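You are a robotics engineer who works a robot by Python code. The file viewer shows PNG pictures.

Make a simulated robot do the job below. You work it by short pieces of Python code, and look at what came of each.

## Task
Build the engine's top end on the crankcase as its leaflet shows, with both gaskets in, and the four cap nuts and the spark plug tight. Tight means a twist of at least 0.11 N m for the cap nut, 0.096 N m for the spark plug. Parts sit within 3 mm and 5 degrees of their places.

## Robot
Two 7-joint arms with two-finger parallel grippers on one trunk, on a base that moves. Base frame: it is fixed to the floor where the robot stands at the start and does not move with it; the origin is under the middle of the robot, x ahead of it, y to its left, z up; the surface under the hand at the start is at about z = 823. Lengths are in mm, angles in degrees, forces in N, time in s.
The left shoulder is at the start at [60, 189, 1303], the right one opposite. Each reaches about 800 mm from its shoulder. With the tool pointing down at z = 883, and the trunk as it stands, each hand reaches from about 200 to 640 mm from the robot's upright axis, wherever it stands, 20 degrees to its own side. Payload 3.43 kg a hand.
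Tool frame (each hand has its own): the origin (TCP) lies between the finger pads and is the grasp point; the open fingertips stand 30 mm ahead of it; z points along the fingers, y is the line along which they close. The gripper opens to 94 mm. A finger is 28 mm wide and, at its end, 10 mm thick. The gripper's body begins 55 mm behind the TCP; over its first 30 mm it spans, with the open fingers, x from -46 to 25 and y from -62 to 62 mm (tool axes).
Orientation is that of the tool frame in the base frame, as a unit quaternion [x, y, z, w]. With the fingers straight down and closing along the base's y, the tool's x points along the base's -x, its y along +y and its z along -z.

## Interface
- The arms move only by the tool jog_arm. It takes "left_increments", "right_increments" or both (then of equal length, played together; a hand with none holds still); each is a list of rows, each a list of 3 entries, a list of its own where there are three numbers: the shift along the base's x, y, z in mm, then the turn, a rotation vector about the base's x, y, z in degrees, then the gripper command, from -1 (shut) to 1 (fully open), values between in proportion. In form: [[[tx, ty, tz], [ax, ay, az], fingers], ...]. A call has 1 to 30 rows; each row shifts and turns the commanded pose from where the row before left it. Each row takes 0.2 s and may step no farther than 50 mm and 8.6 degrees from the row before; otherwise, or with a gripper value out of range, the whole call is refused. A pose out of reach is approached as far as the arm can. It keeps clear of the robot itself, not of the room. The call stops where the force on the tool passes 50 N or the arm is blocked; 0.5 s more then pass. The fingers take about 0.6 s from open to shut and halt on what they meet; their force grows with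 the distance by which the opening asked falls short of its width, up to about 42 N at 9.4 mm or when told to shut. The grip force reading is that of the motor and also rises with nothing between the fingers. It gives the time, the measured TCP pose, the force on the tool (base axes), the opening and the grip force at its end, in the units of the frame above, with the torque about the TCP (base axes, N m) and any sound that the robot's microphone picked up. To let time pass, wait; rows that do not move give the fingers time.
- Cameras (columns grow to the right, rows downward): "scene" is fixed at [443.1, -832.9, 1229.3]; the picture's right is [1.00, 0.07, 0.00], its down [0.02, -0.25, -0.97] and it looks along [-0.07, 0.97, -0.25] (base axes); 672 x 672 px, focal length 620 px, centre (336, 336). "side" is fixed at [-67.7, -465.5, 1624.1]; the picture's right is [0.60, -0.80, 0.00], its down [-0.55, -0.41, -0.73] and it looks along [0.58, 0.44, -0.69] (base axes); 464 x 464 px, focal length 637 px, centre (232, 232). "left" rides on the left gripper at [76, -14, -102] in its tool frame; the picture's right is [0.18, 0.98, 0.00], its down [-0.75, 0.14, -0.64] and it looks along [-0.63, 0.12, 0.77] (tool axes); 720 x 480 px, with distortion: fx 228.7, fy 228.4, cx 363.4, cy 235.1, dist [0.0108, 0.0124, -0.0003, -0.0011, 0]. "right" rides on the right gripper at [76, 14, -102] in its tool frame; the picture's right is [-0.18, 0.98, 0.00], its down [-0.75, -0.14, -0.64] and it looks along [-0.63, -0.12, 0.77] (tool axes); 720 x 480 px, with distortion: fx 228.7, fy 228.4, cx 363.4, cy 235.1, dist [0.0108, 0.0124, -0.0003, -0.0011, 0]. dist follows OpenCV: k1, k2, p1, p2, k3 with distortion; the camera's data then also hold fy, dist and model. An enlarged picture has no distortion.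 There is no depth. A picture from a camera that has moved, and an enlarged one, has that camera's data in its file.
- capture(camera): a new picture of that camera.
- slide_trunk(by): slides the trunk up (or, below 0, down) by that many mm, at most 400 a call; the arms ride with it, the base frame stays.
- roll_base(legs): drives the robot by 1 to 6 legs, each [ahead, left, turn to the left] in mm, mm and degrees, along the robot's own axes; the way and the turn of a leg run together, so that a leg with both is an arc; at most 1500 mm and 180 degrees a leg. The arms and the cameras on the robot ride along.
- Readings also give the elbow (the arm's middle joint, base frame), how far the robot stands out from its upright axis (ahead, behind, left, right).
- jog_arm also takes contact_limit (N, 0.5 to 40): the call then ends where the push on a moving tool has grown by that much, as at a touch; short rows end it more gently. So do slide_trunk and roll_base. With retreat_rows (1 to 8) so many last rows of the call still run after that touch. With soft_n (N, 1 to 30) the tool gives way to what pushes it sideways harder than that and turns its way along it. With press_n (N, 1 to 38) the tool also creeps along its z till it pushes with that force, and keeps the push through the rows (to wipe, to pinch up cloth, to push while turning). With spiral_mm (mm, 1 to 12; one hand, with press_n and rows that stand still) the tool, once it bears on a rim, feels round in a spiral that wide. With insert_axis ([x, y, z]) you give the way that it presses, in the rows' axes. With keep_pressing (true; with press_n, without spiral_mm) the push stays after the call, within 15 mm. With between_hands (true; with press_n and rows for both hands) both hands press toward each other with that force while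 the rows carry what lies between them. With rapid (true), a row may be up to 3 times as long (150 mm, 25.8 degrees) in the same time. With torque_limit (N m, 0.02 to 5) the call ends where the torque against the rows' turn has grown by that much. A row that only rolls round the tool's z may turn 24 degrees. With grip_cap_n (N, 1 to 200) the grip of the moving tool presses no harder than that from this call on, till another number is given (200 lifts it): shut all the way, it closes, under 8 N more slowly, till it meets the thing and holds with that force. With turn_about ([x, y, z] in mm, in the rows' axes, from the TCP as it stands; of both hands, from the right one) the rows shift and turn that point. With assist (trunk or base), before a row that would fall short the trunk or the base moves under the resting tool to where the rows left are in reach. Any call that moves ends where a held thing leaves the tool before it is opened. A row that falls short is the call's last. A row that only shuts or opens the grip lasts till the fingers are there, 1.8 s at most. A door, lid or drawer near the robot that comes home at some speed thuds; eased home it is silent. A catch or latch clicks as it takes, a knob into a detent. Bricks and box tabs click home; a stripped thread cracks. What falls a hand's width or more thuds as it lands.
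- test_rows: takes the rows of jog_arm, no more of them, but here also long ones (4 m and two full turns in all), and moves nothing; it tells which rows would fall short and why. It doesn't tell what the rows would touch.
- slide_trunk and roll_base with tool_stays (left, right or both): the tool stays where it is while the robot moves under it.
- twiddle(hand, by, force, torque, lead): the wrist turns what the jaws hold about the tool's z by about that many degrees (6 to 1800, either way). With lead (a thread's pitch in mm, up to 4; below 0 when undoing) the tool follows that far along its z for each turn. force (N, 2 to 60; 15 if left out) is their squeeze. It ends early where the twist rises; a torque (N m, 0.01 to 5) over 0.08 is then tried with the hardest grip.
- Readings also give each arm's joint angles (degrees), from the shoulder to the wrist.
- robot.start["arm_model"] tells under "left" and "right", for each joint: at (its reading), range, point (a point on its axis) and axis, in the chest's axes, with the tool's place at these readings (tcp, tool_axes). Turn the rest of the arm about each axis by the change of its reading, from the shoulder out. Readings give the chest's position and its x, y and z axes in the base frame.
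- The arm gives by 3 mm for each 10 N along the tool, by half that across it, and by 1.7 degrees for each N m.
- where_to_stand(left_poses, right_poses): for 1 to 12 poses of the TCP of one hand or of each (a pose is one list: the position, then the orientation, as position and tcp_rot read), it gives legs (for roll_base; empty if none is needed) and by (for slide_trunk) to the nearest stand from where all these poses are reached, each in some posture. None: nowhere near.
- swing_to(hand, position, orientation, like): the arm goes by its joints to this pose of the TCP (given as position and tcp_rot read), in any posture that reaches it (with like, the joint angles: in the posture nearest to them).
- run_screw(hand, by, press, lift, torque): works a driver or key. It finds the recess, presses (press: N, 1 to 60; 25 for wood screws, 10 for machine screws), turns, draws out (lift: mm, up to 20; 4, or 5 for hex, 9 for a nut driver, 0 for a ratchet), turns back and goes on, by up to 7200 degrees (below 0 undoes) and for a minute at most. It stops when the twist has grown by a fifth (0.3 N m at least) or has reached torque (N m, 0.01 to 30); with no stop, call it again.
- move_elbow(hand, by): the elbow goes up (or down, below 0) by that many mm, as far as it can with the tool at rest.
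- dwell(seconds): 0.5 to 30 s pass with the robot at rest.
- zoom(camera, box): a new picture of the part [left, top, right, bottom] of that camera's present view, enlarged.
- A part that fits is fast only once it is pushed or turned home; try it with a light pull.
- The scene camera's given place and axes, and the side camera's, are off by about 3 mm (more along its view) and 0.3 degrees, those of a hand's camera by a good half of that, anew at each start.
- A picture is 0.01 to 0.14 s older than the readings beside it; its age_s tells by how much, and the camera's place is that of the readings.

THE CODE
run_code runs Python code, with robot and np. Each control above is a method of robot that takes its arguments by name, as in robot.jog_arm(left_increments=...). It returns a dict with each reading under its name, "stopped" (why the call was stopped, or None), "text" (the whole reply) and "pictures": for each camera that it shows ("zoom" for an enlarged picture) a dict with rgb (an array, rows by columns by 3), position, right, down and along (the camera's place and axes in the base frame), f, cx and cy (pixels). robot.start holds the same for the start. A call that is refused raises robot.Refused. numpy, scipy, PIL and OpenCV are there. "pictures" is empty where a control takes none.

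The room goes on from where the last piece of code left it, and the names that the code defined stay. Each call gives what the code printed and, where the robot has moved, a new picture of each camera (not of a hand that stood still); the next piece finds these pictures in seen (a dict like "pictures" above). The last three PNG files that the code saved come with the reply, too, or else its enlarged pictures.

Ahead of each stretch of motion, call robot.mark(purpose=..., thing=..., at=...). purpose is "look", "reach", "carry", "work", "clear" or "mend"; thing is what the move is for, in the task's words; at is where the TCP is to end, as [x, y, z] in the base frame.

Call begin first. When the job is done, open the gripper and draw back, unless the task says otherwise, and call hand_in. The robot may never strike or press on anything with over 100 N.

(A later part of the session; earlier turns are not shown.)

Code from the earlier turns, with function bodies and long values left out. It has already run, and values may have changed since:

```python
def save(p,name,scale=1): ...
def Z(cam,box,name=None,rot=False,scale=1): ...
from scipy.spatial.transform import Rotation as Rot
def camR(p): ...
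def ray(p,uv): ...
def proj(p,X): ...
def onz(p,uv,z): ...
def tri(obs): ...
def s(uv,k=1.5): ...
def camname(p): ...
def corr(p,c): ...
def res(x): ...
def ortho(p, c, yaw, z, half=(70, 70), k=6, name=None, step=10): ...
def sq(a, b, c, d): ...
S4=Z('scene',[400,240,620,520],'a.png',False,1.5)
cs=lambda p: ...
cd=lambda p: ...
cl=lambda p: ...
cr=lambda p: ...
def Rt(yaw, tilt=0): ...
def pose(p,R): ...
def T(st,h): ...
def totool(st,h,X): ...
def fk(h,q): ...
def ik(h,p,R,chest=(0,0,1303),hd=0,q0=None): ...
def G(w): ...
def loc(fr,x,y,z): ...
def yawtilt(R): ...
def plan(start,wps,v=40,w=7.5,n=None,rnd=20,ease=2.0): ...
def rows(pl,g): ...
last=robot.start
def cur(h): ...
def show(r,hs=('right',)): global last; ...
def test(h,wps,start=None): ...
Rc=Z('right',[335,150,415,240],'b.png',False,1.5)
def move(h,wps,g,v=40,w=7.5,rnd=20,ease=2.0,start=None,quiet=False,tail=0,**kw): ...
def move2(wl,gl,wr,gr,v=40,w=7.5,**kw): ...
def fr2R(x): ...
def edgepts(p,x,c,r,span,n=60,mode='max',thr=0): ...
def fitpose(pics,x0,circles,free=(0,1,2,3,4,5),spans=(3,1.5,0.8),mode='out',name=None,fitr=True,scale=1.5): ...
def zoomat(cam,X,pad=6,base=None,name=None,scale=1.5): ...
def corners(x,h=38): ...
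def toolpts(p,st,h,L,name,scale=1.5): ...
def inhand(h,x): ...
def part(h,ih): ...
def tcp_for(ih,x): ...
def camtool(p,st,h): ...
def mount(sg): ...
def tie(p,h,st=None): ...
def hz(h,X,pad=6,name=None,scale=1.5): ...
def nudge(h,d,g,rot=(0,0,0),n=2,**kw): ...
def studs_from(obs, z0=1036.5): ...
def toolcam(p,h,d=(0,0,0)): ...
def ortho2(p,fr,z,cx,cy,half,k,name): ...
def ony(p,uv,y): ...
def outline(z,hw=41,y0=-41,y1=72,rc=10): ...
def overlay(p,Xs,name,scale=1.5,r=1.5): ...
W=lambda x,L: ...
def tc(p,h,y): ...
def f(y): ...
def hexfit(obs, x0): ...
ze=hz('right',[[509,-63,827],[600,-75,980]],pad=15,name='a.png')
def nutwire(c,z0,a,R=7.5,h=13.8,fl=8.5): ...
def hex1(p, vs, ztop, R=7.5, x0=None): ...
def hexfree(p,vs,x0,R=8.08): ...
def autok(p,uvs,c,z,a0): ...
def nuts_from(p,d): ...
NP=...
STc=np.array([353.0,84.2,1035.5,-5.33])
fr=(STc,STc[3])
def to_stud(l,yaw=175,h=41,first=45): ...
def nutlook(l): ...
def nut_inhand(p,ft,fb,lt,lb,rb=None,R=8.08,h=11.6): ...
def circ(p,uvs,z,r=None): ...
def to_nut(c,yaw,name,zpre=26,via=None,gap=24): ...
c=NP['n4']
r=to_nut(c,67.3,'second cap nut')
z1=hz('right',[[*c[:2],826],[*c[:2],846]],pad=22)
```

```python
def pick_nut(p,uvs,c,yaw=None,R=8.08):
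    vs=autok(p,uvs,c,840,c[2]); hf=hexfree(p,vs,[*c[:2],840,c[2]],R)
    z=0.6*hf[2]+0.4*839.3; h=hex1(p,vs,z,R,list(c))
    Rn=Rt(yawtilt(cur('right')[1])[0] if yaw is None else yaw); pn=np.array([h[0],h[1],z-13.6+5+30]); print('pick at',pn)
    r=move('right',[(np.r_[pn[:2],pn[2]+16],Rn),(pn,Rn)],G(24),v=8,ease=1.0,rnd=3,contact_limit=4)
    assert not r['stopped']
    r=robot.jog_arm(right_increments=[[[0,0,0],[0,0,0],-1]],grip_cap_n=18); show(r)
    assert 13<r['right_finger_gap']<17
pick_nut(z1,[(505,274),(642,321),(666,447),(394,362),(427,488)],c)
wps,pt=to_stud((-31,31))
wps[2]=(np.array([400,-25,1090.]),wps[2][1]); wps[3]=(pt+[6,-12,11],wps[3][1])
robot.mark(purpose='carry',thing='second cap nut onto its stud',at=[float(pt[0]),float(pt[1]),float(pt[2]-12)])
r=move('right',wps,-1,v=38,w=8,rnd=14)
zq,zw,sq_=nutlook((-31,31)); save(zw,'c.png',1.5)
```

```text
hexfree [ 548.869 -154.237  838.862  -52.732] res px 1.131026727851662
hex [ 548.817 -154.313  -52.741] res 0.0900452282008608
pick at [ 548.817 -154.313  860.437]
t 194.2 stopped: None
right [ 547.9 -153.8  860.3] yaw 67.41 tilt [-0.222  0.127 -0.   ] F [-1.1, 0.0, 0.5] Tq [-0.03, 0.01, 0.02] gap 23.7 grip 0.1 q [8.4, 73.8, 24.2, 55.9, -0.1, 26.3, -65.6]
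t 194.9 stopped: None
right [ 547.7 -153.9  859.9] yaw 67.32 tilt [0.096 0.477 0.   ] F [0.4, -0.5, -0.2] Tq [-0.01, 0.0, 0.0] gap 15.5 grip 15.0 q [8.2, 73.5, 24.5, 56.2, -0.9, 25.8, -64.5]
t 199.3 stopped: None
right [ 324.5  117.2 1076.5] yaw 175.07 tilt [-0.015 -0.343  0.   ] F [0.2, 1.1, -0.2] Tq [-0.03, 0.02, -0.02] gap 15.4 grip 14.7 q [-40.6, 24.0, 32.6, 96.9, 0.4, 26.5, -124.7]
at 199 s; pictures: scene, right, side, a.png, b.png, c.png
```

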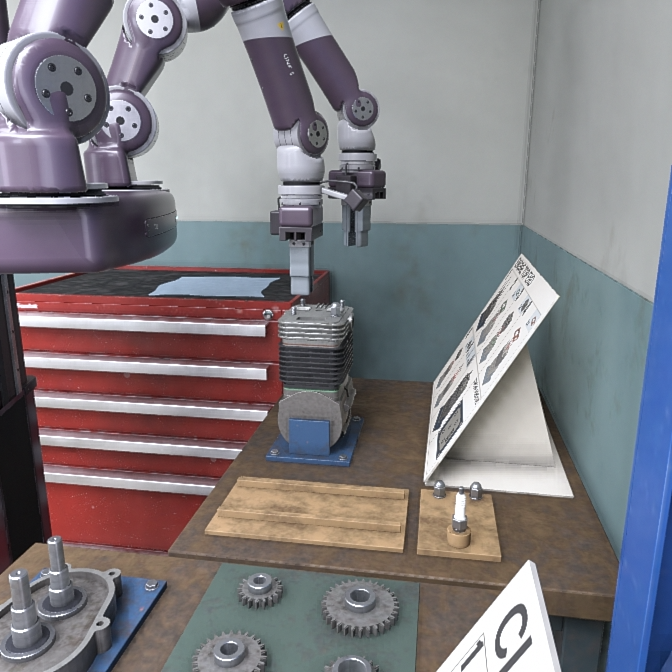

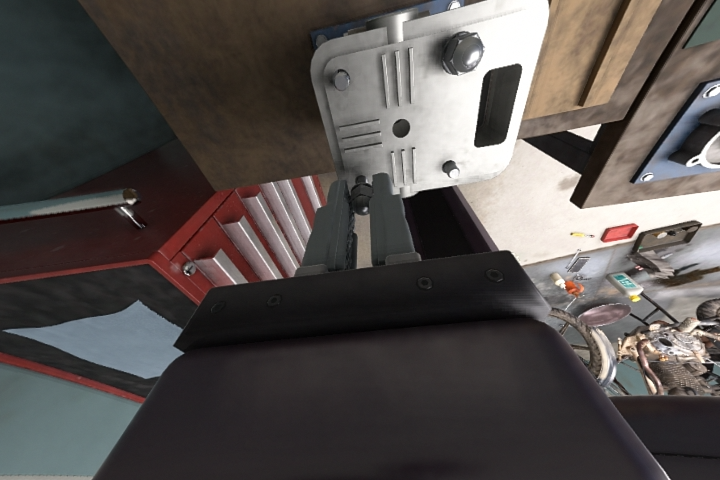

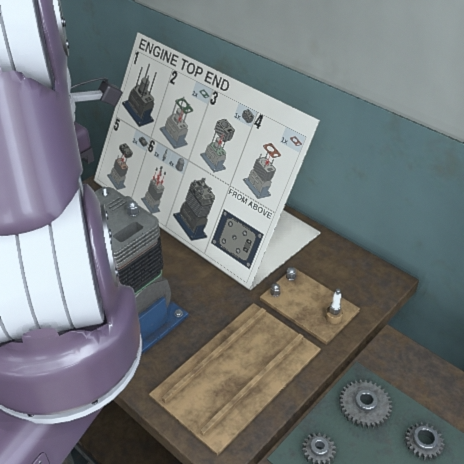

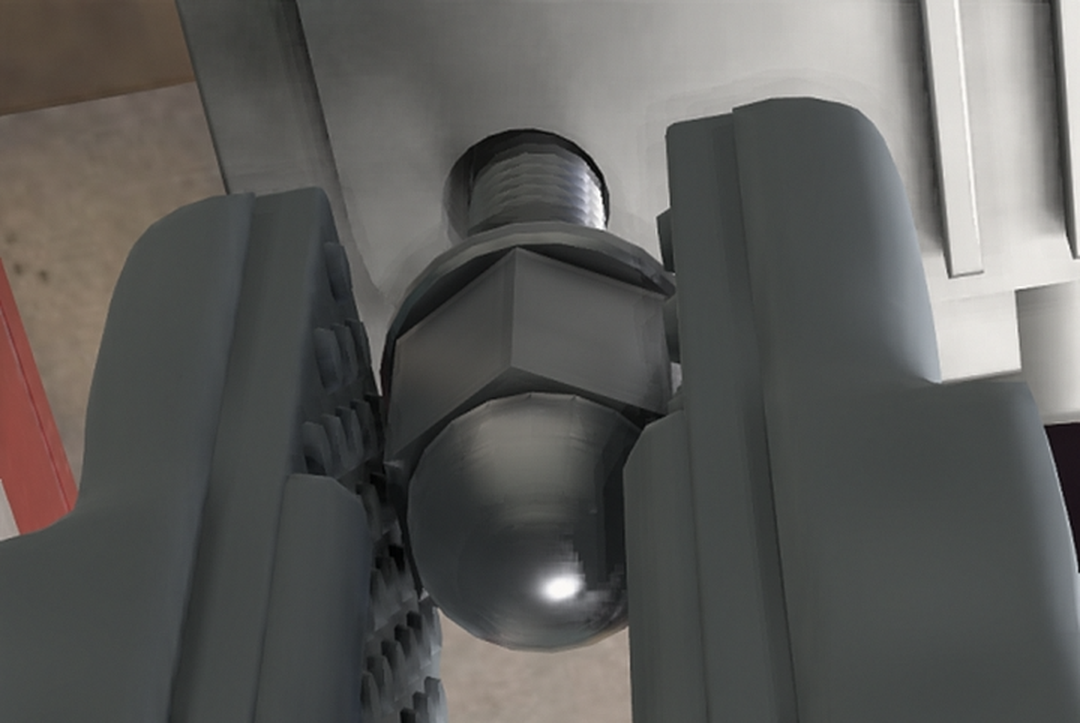

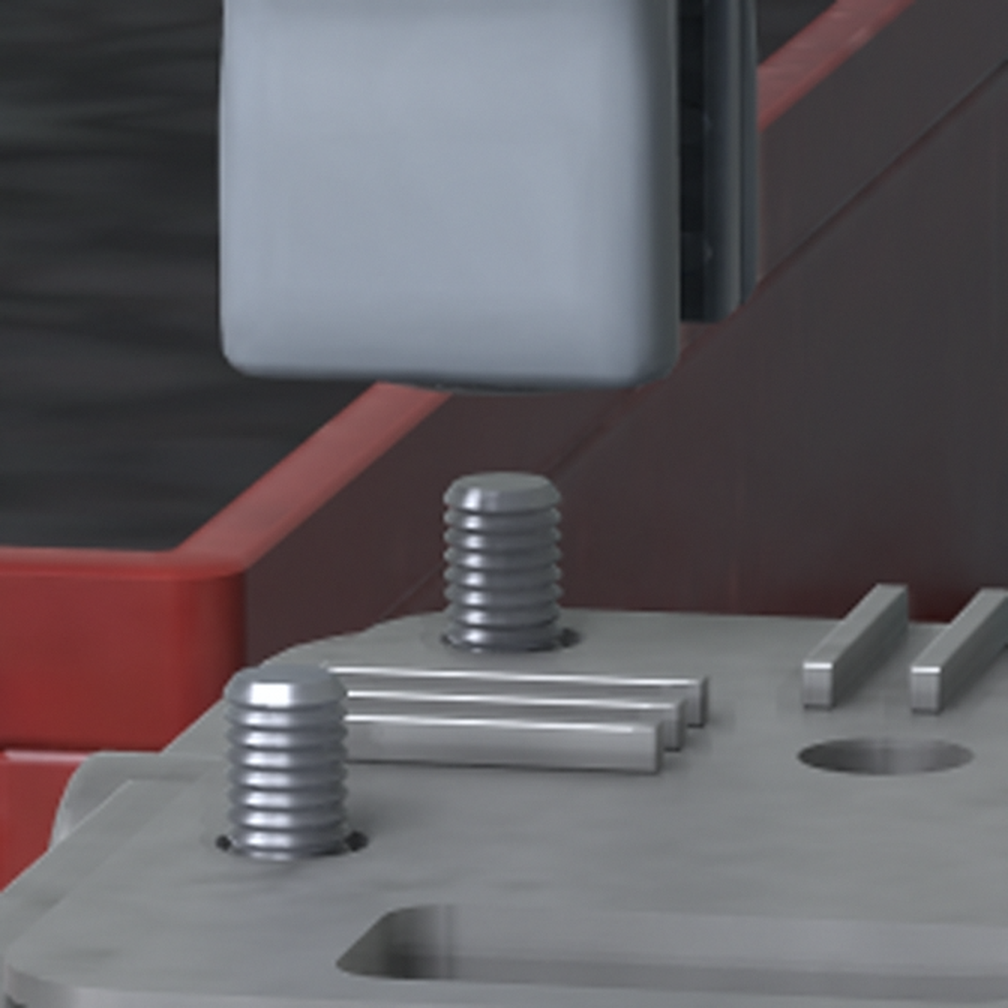

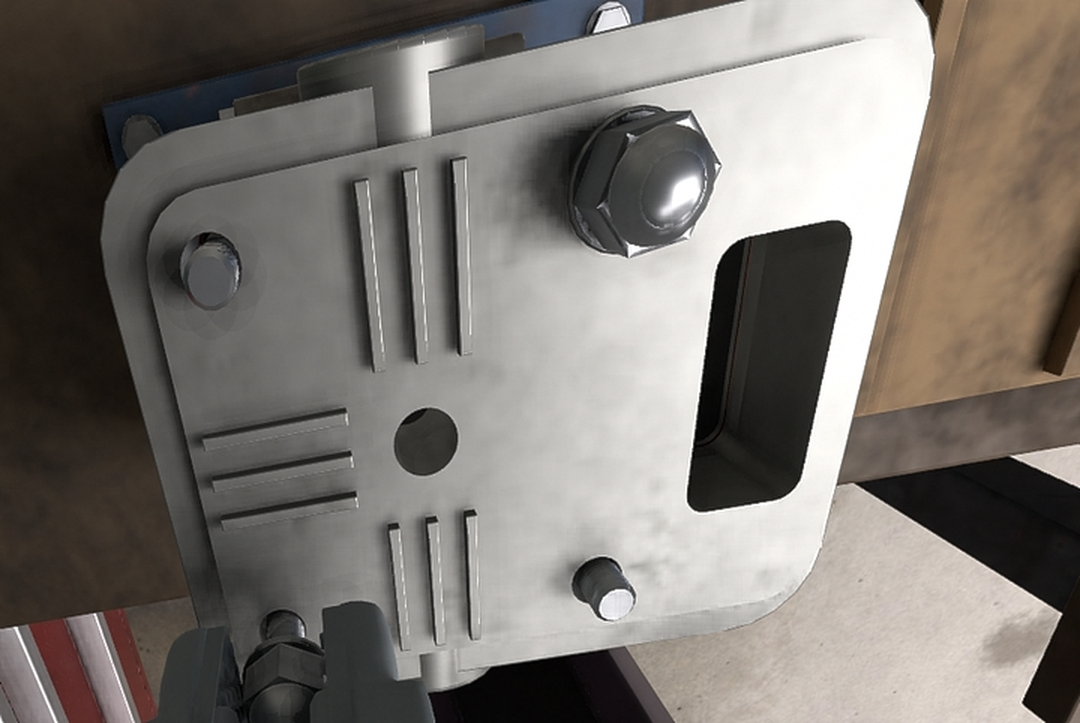

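```python
ni=nut_inhand(zq,(512,368),(517,249),(385,462),(396,342),(663,297))
xs=studs_from([(zw,s((210,277)),(31,31)),(zw,s((617,604)),(-31,-31))],1035.5)
zt=xs[2]-11.4
print('B from tops',loc((xs,xs[3]),-31,31,0),'hole',circ(zq,[(444,205),(450,172),(474,144),(525,128),(570,139),(599,165),(609,195)],zt))
# stud silhouette at the base gives its y
print('stud sides',onz(zq,s((468,210)),zt+1),onz(zq,s((605,205)),zt+1))
p,R=cur('right'); print('tool axis at nut',p+R.apply([0,0,35]),'nut',p+R.apply([ni[0],ni[1],35]))
q=cs(sq_); print('scene stud',ony(q,s((503,540)),118),'finger',ony(q,s((450,340)),p[1]-17.5))
```

```text
nut in tool [-0.855 -0.142 21.736  0.361 11.849] res 1.481490794613876
studs [ 352.591   83.674 1035.273   -5.623] res [ 0. -0.  0. -0.]
B from tops [324.778 117.563   0.   ] hole (array([324.387, 118.176,   4.722]), np.float64(0.039927889356276225))
stud sides [ 325.465  121.307 1024.873] [ 323.689  113.775 1024.873]
tool axis at nut [ 324.29   117.209 1041.501] nut [ 323.45   117.424 1041.506]
scene stud [ 325.989  118.    1033.063] finger [ 325.026   99.7   1049.665]
at 199 s; pictures: none, as the robot has not moved
```

```python
def seat(dx,dy,dz0=3,n=8):
    rr=[[[float(dx),float(dy),-dz0],[0,0,0],-1]]+[[[0,0,-1.5],[0,0,0],-1]]*n
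    r=robot.jog_arm(right_increments=rr,contact_limit=3); show(r); return r
def rollrows(deg,g):
    sg=np.sign(deg); a=abs(deg); n=int(np.ceil((a-24)/23.5)); return [[[0,0,0],[0,0,float(sg*12)],g]]+[[[0,0,0],[0,0,float(sg*(a-24)/n)],g]]*n+[[[0,0,0],[0,0,float(sg*12)],g]]
def j7(): return last['right_joint angles'][6]
def stroke(maxdeg=310):
    d=min(maxdeg,158-j7())
    r=robot.jog_arm(right_increments=rollrows(-d,-1),press_n=2.5,torque_limit=0.09); show(r); return d,r
def regrip(shift=(0,0,0),gap=25,to=-152):
    d=j7()-to
    rr=[[[0,0,0],[0,0,0],G(gap)],[list(map(float,shift)),[0,0,6],G(gap)]]+rollrows(d-6,G(gap))+[[[0,0,0],[0,0,0],-1]]
    r=robot.jog_arm(right_increments=rr,grip_cap_n=18); show(r); return r
def nutpic(l,name='b.png'): return zoomat('scene',[loc(fr,*l,1050)+[-22,0,0],loc(fr,*l,1010)+[22,0,0]],pad=2,name=name)
r=seat(0.8,0.3,n=9)
z_set=cur('right')[0][2]
nutpic((-31,31),'a.png')
assert r['stopped'] and z_set<1068
robot.mark(purpose='work',thing='screw the second cap nut tight',at=[325.,118.,1060.])
tot,r=stroke(); print(tot)
nutpic((-31,31),'b.png');
```

```text
t 201.7 stopped: stopped in row 9 (right hand): the force on the tool changed by as much as was asked; the commanded pose now lies on the row's line, as far along as the tool got
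right [ 324.9  117.5 1062.6] yaw 175.07 tilt [-0.129 -0.339  0.   ] F [-0.1, -0.7, -0.6] Tq [0.02, 0.0, 0.0] gap 15.4 grip 15.0 q [-40.7, 25.8, 33.4, 96.0, 0.4, 24.9, -124.7]
t 204.9 stopped: None
right [ 324.6  117.7 1062.4] yaw -107.66 tilt [ 0.313 -0.623 -0.002] F [-2.8, -0.6, 2.6] Tq [-0.01, 0.02, -0.04] gap 15.4 grip 14.9 q [-40.7, 26.2, 33.7, 95.1, 0.1, 25.7, 158.5]
282.7
at 205 s; pictures: scene, right, side, a.png, b.png
```

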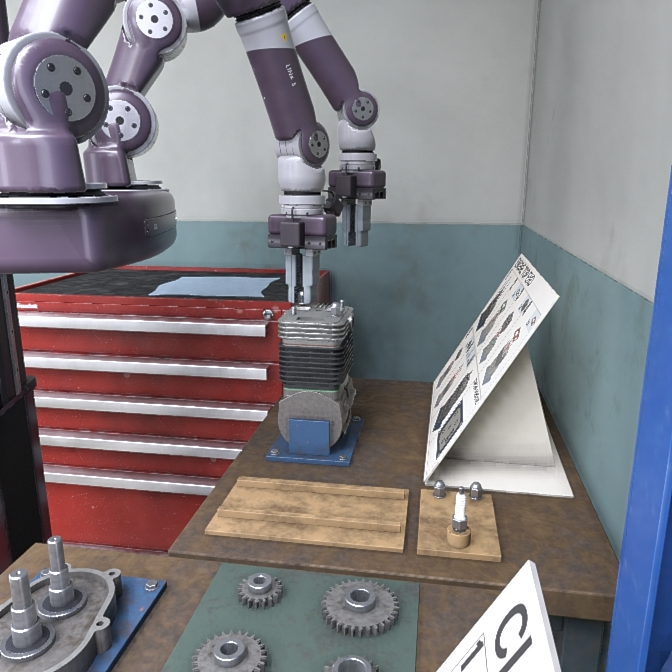

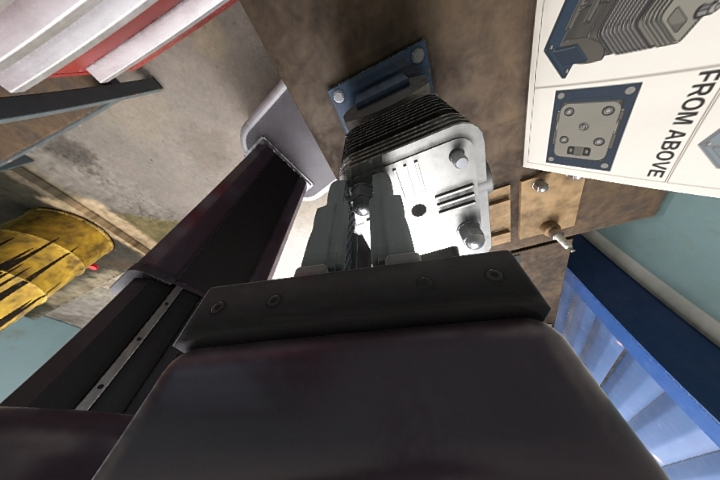

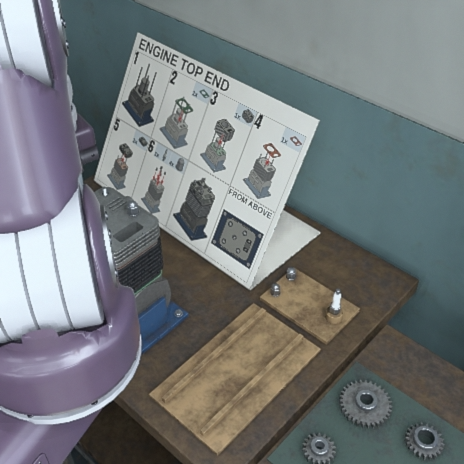

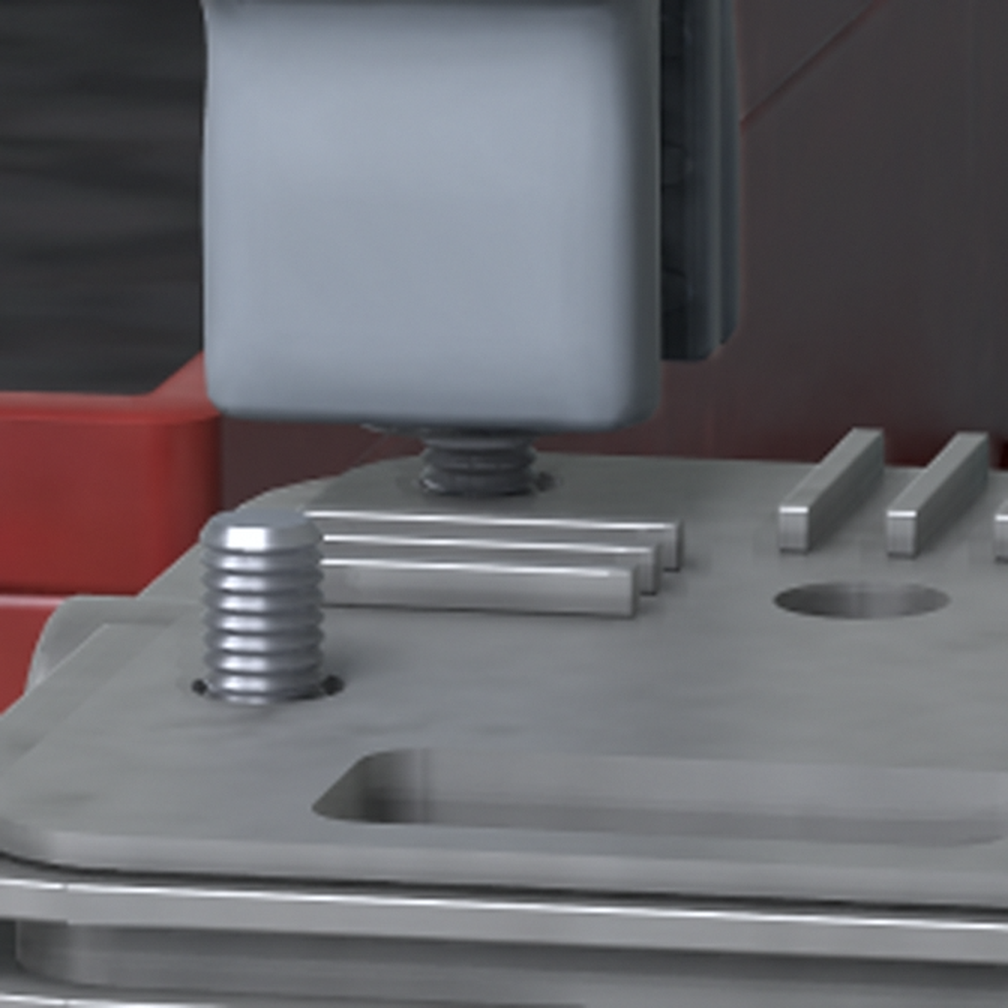

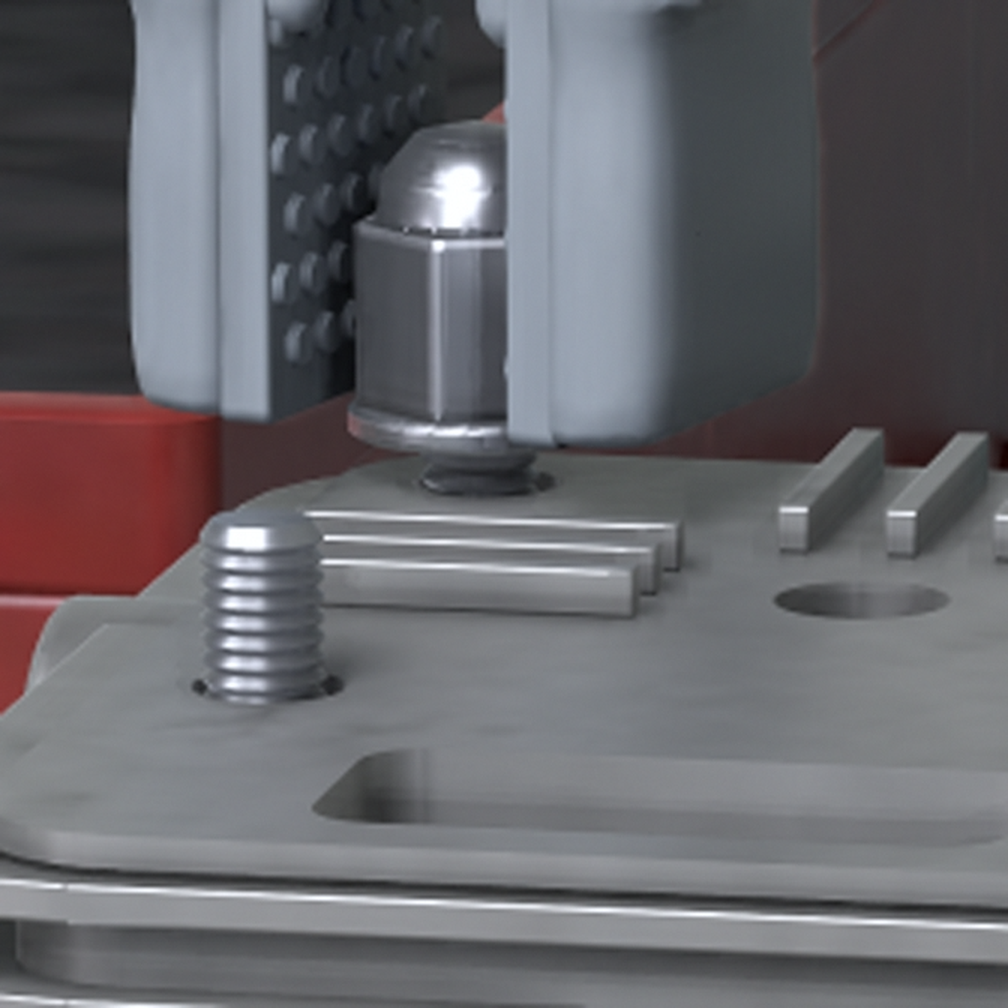

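```python
def rundown(tot,nx,goal=1210,zseat=1058.8,total=1478):
    first=True
    while tot<goal-60:
        p,R=cur('right'); F=np.array(last['right_wrist_force'])
        sh=0.10*F; sh[2]=0
        if first: sh=sh+nx*R.apply([1,0,0])
        zwant=zseat+(total-tot)/360*1.25
        sh[2]=np.clip(0.3+0.5*(zwant-p[2]),-0.3,1.2); first=False
        r=regrip(sh)
        assert not r['stopped'] and 13<r['right_finger_gap']<18
        d,r=stroke(min(310,goal-tot)); tot+=d
        if r['stopped']: break
    return tot
tot=rundown(tot,-0.7); print(tot)
nutpic((-31,31),'b.png');
```

```text
t 210.4 stopped: None
right [ 324.5  117.7 1062.6] yaw -157.27 tilt [-0.202 -0.158  0.   ] F [0.1, 2.2, 0.2] Tq [0.02, 0.01, 0.02] gap 15.1 grip 15.5 q [-40.7, 25.6, 34.1, 95.4, 0.0, 25.0, -151.8]
t 213.9 stopped: None
right [ 325.1  118.5 1061. ] yaw -106.99 tilt [ 0.044 -0.252 -0.   ] F [-1.1, 2.8, 2.7] Tq [0.03, -0.01, 0.0] gap 15.1 grip 15.5 q [-40.7, 25.5, 34.6, 95.2, -0.2, 24.8, 158.0]
t 218.7 stopped: None
right [ 323.8  117.8 1062.3] yaw -156.57 tilt [ 0.182 -0.313 -0.   ] F [0.8, -0.6, 0.4] Tq [0.03, -0.04, 0.02] gap 14.5 grip 15.9 q [-40.7, 25.3, 34.9, 95.0, 0.6, 25.0, -153.0]
t 222.2 stopped: None
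right [ 325.2  118.3 1059.2] yaw -107.09 tilt [-0.184 -0.136  0.   ] F [-0.5, 0.5, 2.1] Tq [0.08, 0.02, 0.04] gap 13.7 grip 15.3 q [-40.8, 25.2, 35.5, 94.5, -0.6, 24.8, 158.6]
t 227.0 stopped: None
right [ 323.3  117.8 1060. ] yaw -156.21 tilt [-0.065 -0.248  0.   ] F [0.6, 0.6, 1.3] Tq [0.02, -0.05, 0.02] gap 13.4 grip 16.7 q [-40.7, 25.1, 35.5, 94.7, 0.4, 24.9, -153.3]
t 230.5 stopped: None
right [ 324.3  116.8 1060.7] yaw -104.13 tilt [ 0.031 -0.412 -0.   ] F [0.9, -0.3, 2.6] Tq [0.04, -0.03, 0.03] gap 13.3 grip 17.1 q [-40.7, 25.3, 35.7, 94.3, -0.3, 25.1, 155.2]
1210.0
at 230 s; pictures: scene, right, side, b.png
```

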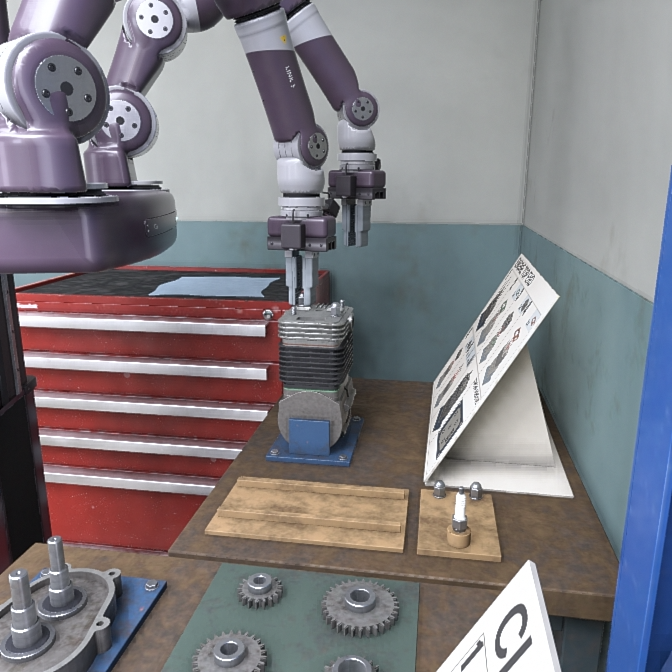

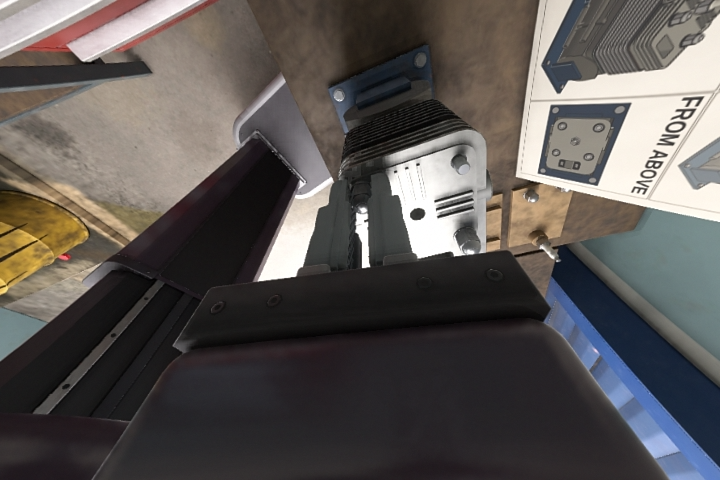

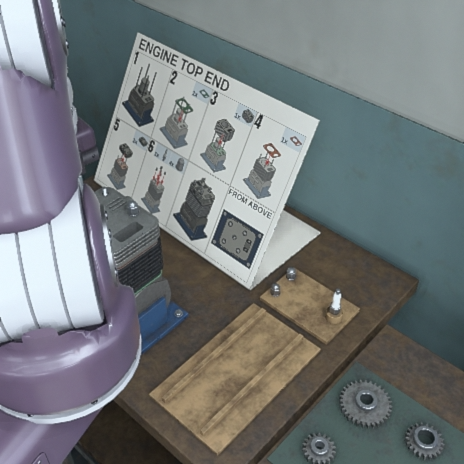

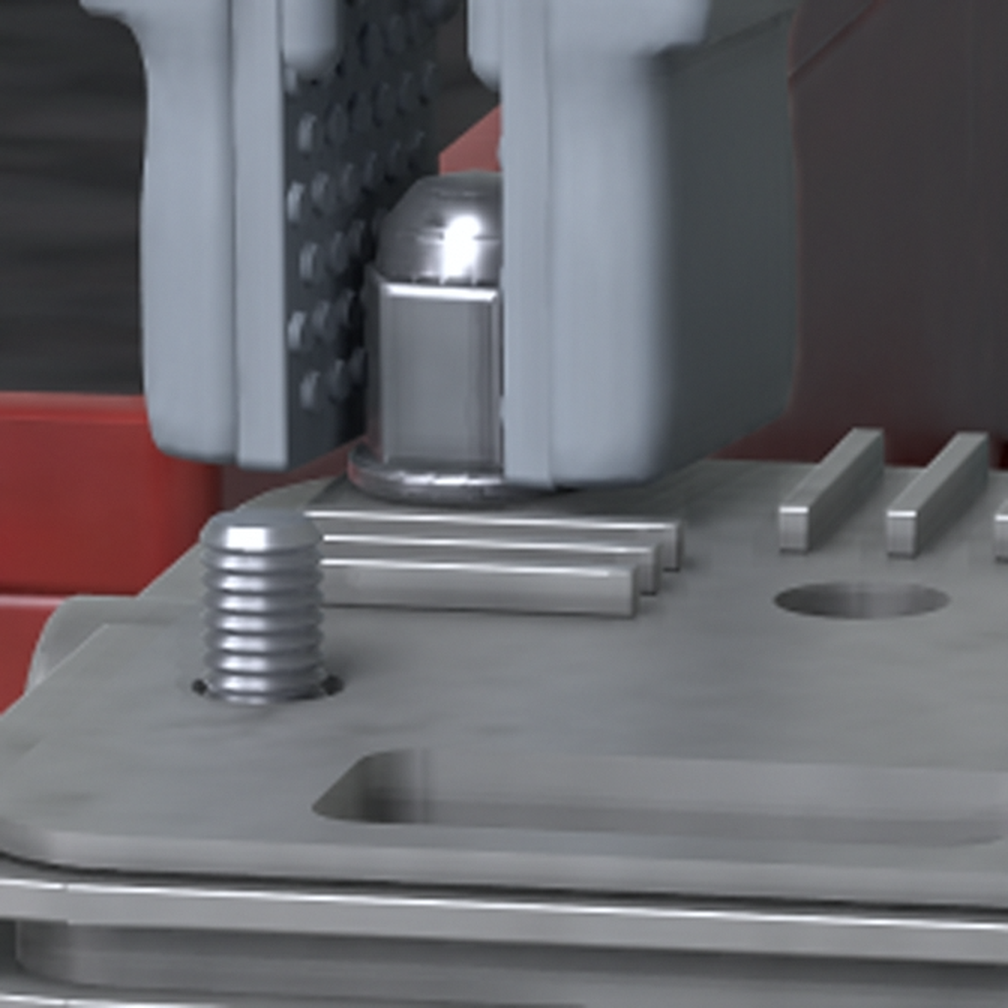

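```python
def tighten(tq=0.14,lead=1.25,by=720):
    r=robot.twiddle(hand='right',by=by,force=15,torque=tq,lead=lead); show(r); print([l for l in r['text'].split('\n') if any(k in l for k in ('rolled','strokes','sound','heard'))]); return r
r=tighten()
nutpic((-31,31),'b.png');
zq=hz('right',[cur('right')[0]+[0,0,-20],loc(fr,-31,31,1025)],pad=22,name='a.png')
```

```text
t 259.4 stopped: the twist at the wrist rose to the torque asked for
right [ 324.3  118.4 1060.5] yaw 73.42 tilt [-0.068  0.092 -0.   ] F [0.0, -0.7, 0.3] Tq [-0.01, -0.02, 0.0] gap 22.7 grip 0.1 q [-40.8, 25.7, 35.0, 94.7, 0.0, 24.7, -22.6]
['fingers rolled: 240.0', 'strokes: 4']
at 259 s; pictures: scene, right, side, b.png, a.png
```

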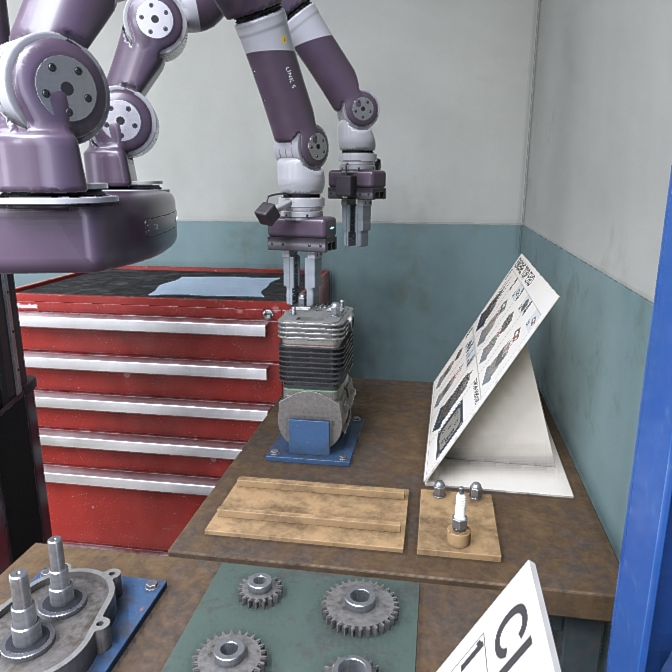

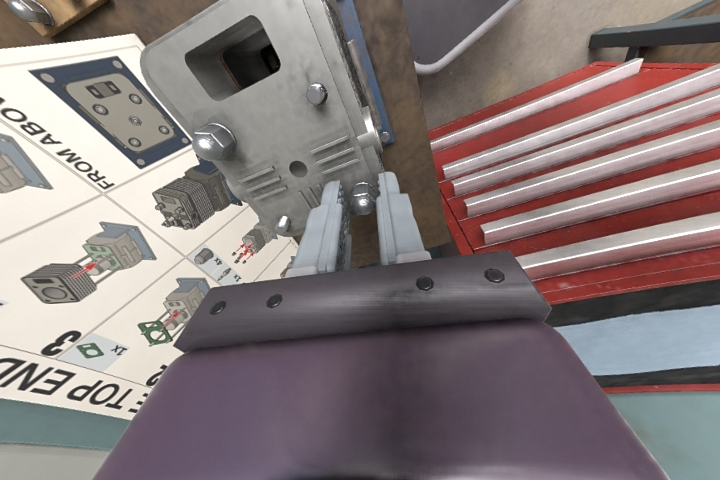

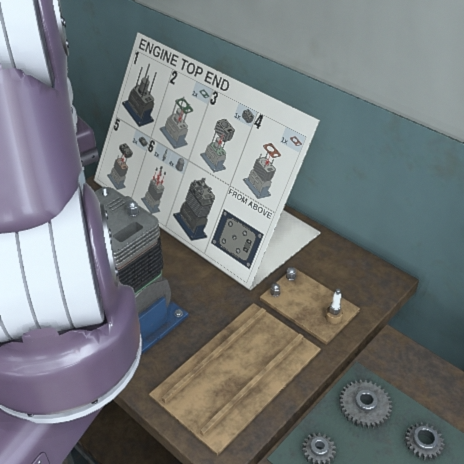

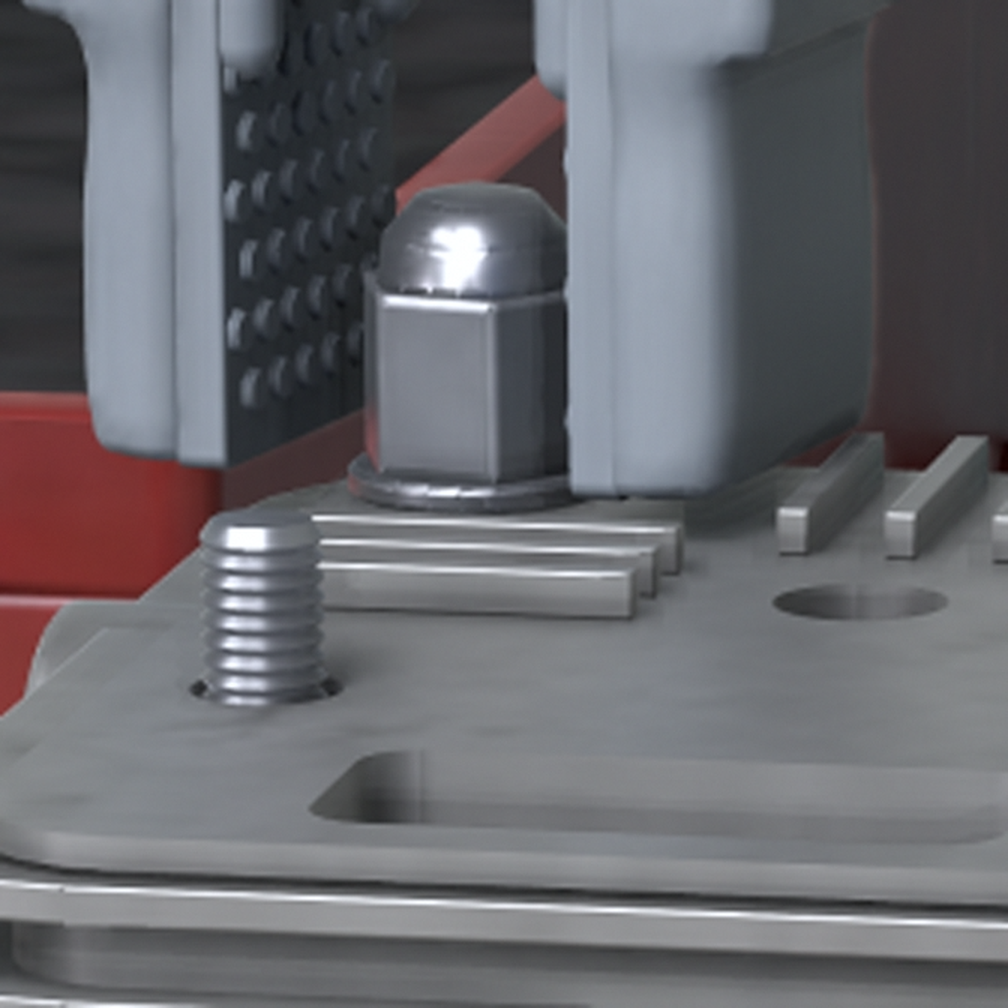

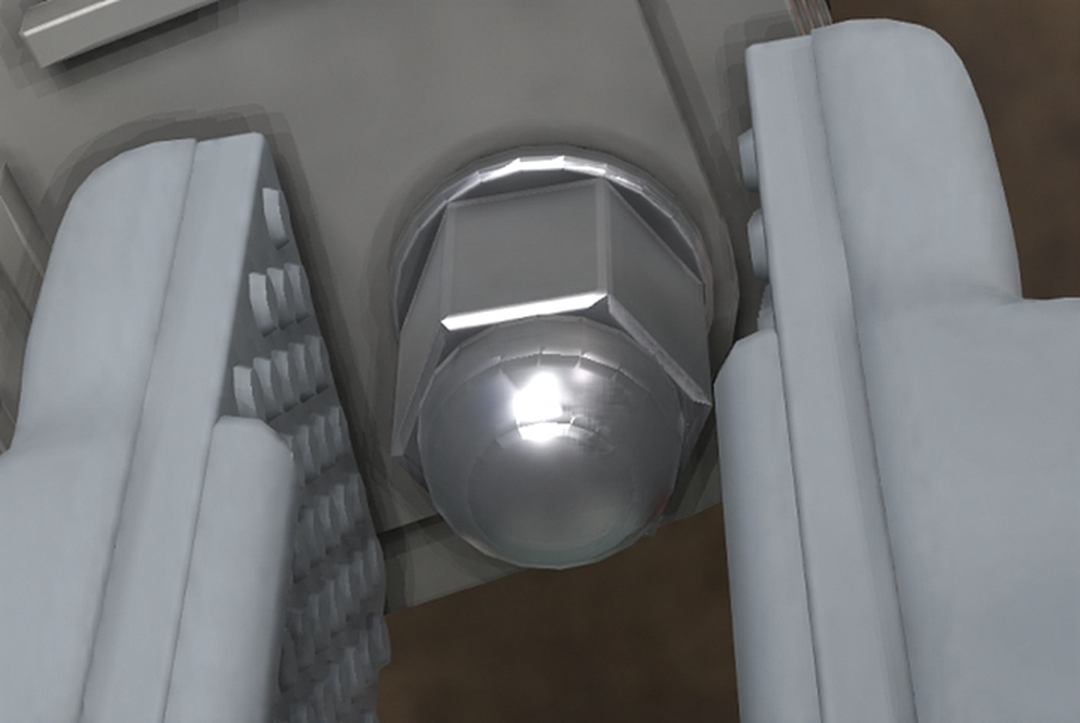

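```python
def plane(p,a,b):
    o,d1=ray(p,a); _,d2=ray(p,b); n=np.cross(d1,d2); n/=np.linalg.norm(n); return n,n@o
n1_,c1=plane(cs(S4),s((193,866)),s((678,203)))
for nm,(n2_,c2) in [('hand near',plane(ze,s((441,38)),s((630,722)))),('hand far',plane(cr(Rc),s((851,98)),s((866,722))))]:
    print(nm,[np.linalg.solve([n1_,n2_,[0,0,1]],[c1,c2,z]) for z in (827,920,960,1000,1084)])
```

```text
hand near [array([507.464, -65.041, 827.   ]), array([560.723, -73.848, 920.   ]), array([583.631, -77.636, 960.   ]), array([ 606.538,  -81.424, 1000.   ]), array([ 654.644,  -89.379, 1084.   ])]
hand far [array([507.409, -65.177, 827.   ]), array([561.563, -71.764, 920.   ]), array([584.855, -74.597, 960.   ]), array([ 608.147,  -77.43 , 1000.   ]), array([ 657.06 ,  -83.379, 1084.   ])]
at 259 s; pictures: none, as the robot has not moved
```

```python
def boxpts(x,y,z,n=7):
    return np.array([[a,b,c] for a in np.linspace(*x,n) for b in np.linspace(*y,n) for c in np.linspace(*z,n)])
def cylpts(r,z): return np.array([[r*np.cos(a),r*np.sin(a),c] for a in np.linspace(0,2*np.pi,36) for c in np.linspace(*z,12)])
GP=np.r_[boxpts((-25,25),(-50,50),(-104,-55),11),boxpts((-46,-25),(-18,18),(-90,-55)),cylpts(37,(-240,-104)),boxpts((66,101),(0,28),(-128,-92)),boxpts((30,75),(0,22),(-132,-108)),boxpts((-14,14),(-27,27),(-55,30))]
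E0=np.array([507.4,-65.2,827]); eu=np.array([657,-83.9,1084])-E0; Lu=np.linalg.norm(eu); eu/=Lu
ev=np.array([np.sin(np.radians(7)),np.cos(np.radians(7)),0]); ev-=eu*(ev@eu); ev/=np.linalg.norm(ev); en=np.cross(eu,ev)
if en[0]<0: en=-en
def leafdist(p,R):
    X=R.apply(GP)+p-E0; u,v,w=X@eu,X@ev,X@en
    return np.sqrt(np.maximum(0,np.maximum(-u,u-Lu))**2+np.maximum(0,-v)**2+np.maximum(0,np.maximum(-w,w-4))**2).min()
def pathclear(wps,**kw):
    p,R=cur('right'); o=[]
    for a,b in plan((p,R),wps,**kw):
        p=p+a; R=Rot.from_rotvec(np.radians(b))*R; o.append(leafdist(p,R))
    return np.round(o)
c=NP['n2']
print([(y,round(leafdist(np.array([*c[:2],860]),Rt(y)),1)) for y in (70,76,82.5,88,95)])
c3=NP['n3']
for y in (84,95):
    print(y,[(t,round(leafdist(np.array([*c3[:2],832.5])-30*Rt(y,t).apply([0,0,1]),Rt(y,t)),1)) for t in (0,-10,-15,-20,-25)])
r=to_nut(c,82.5,'third cap nut')
z1=hz('right',[[*c[:2],826],[*c[:2],846]],pad=22); overlay(z1,[nutwire(c[:2],826.2,c[2],8.08)],'a.png')
zoomat('side',[[470,-130,830],[620,-70,990]],name='b.png');
```

```text
[(70, np.float64(1.8)), (76, np.float64(5.6)), (82.5, np.float64(10.0)), (88, np.float64(6.5)), (95, np.float64(1.0))]
84 [(0, np.float64(0.0)), (-10, np.float64(0.5)), (-15, np.float64(8.6)), (-20, np.float64(16.8)), (-25, np.float64(25.2))]
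95 [(0, np.float64(0.0)), (-10, np.float64(1.0)), (-15, np.float64(9.0)), (-20, np.float64(16.7)), (-25, np.float64(24.9))]
t 263.3 stopped: None
right [ 525.8 -102.8  884.7] yaw 82.62 tilt [ 0.065 -0.248 -0.   ] F [-0.1, -0.3, 0.3] Tq [0.05, 0.02, 0.0] gap 23.4 grip 0.0 q [1.7, 64.5, 30.0, 62.5, 0.5, 22.8, -74.6]
at 263 s; pictures: scene, right, side, a.png, b.png
```

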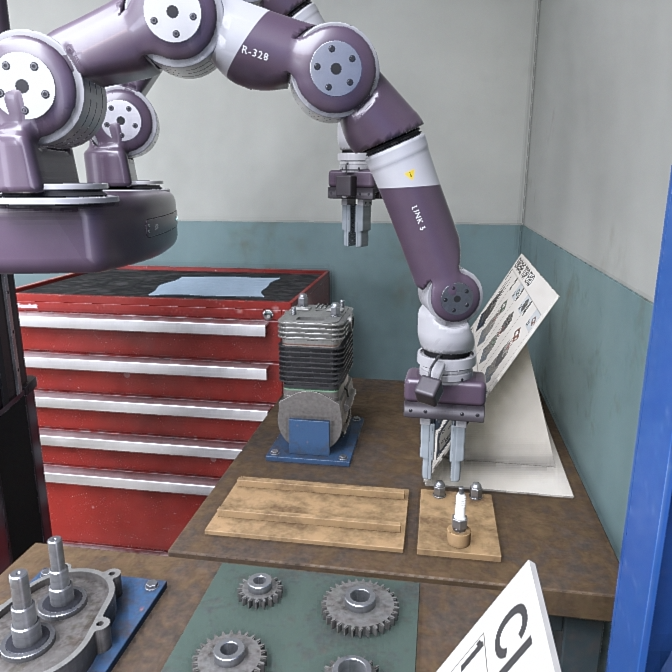

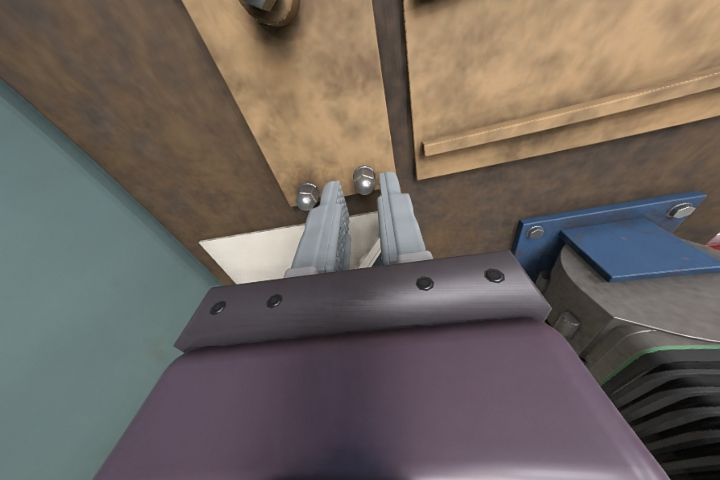

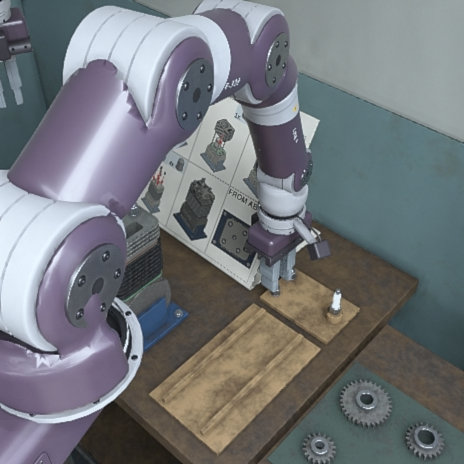

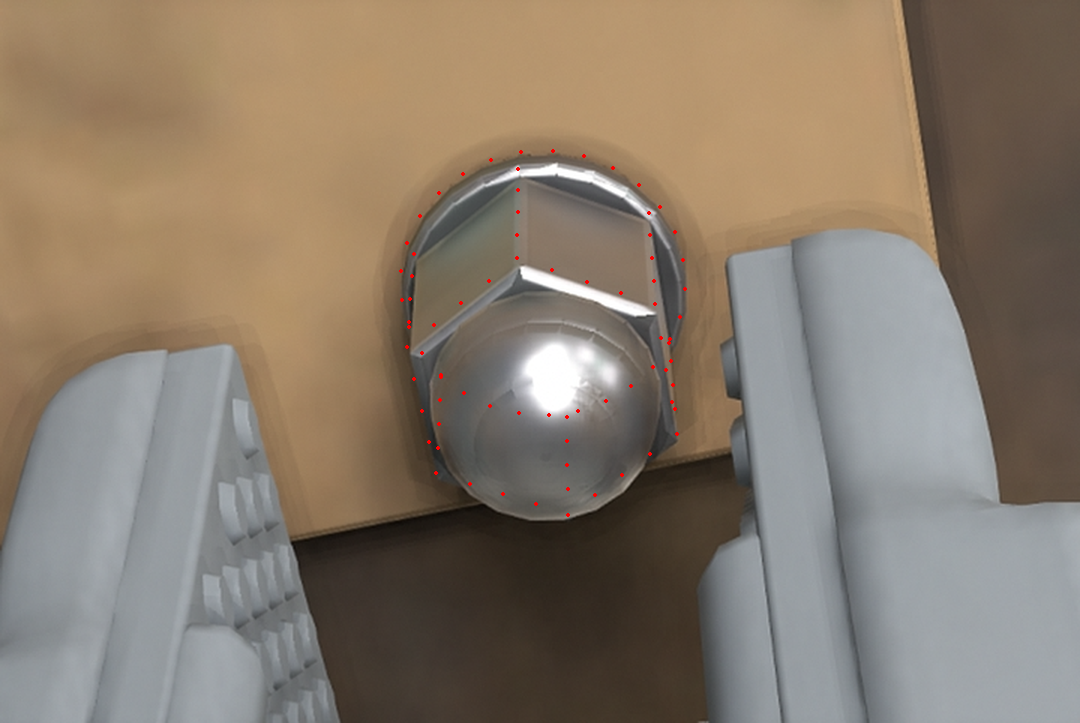

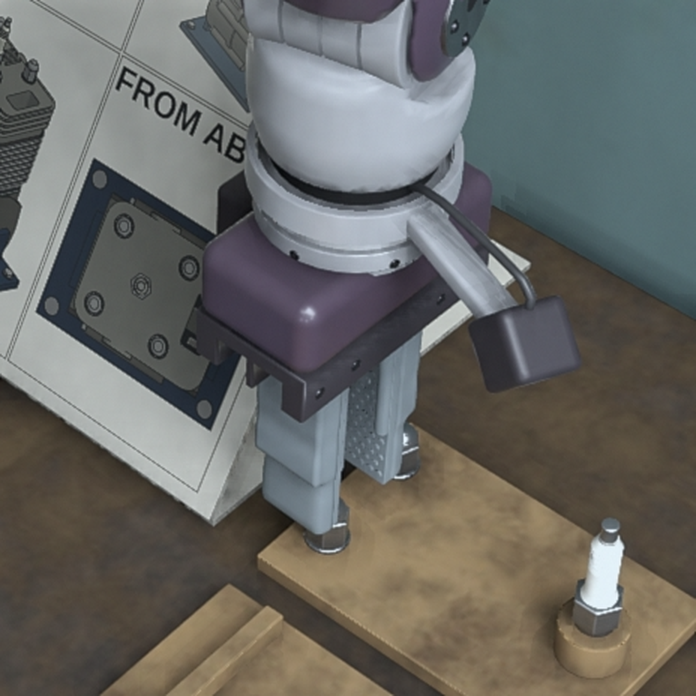

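```python
def pick_nut(p,uvs,c,yaw=None,R=8.08,bias=-0.5):
    vs=autok(p,uvs,c,840,c[2]); hf=hexfree(p,vs,[*c[:2],840,c[2]],R)
    z=0.6*hf[2]+0.4*839.3; h=hex1(p,vs,z,R,list(c))
    Rn=Rt(yawtilt(cur('right')[1])[0] if yaw is None else yaw); pn=np.array([h[0],h[1],z-13.6+5+30])+bias*Rn.apply([1,0,0]); print('pick at',pn)
    r=move('right',[(np.r_[pn[:2],pn[2]+16],Rn),(pn,Rn)],G(24),v=8,ease=1.0,rnd=3,contact_limit=4)
    assert not r['stopped']
    r=robot.jog_arm(right_increments=[[[0,0,0],[0,0,0],-1]],grip_cap_n=18); show(r)
    assert 13<r['right_finger_gap']<17
pick_nut(z1,[(521,267),(657,314),(678,441),(410,355),(441,479)],c)
p0,R0=cur('right'); pt=loc(fr,31,31,STc[2]+41)
wps=[(p0+[-3,-2,45],R0),(np.array([470,-85,1020.]),Rt(115)),(np.array([430,10,1090.]),Rt(150)),(pt+[6,-10,9],Rt(175)),(pt,Rt(175))]
pc_=pathclear(wps,v=38,w=8,rnd=14); print(pc_); assert pc_.min()>=8
robot.mark(purpose='carry',thing='third cap nut onto its stud',at=[float(pt[0]),float(pt[1]),float(pt[2]-12)])
r=move('right',wps,-1,v=38,w=8,rnd=14)
zq,zw,sq_=nutlook((31,31)); save(zw,'c.png',1.5)
```

```text
hexfree [ 524.709 -102.305  838.577  -97.654] res px 0.8929326999753471
hex [ 524.663 -102.448  -97.655] res 0.08323051457796726
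pick at [ 524.727 -101.952  860.266]
t 264.8 stopped: None
right [ 524.6 -102.9  861. ] yaw 82.62 tilt [ 0.065 -0.248 -0.   ] F [0.0, 0.7, 0.4] Tq [-0.02, 0.01, -0.03] gap 23.4 grip 0.1 q [1.6, 69.3, 29.3, 59.1, 0.6, 22.2, -74.5]
t 265.5 stopped: None
right [ 524.6 -103.3  861.1] yaw 82.46 tilt [-0.172 -0.151  0.   ] F [-1.2, 0.2, -0.4] Tq [0.0, -0.01, 0.03] gap 15.4 grip 14.6 q [1.6, 69.3, 29.2, 59.0, 0.6, 22.4, -74.5]
[ 12.  13.  20.  33.  56.  76.  94. 111. 129. 148. 167. 180. 189. 199. 205. 207.]
t 269.8 stopped: None
right [ 386.2  113.8 1075.5] yaw 174.84 tilt [ 0.114 -0.005 -0.   ] F [0.5, -0.2, 0.0] Tq [0.02, 0.02, -0.03] gap 15.3 grip 14.3 q [-33.7, 29.2, 31.2, 87.6, 0.1, 31.8, -131.1]
at 270 s; pictures: scene, right, side, a.png, b.png, c.png
```

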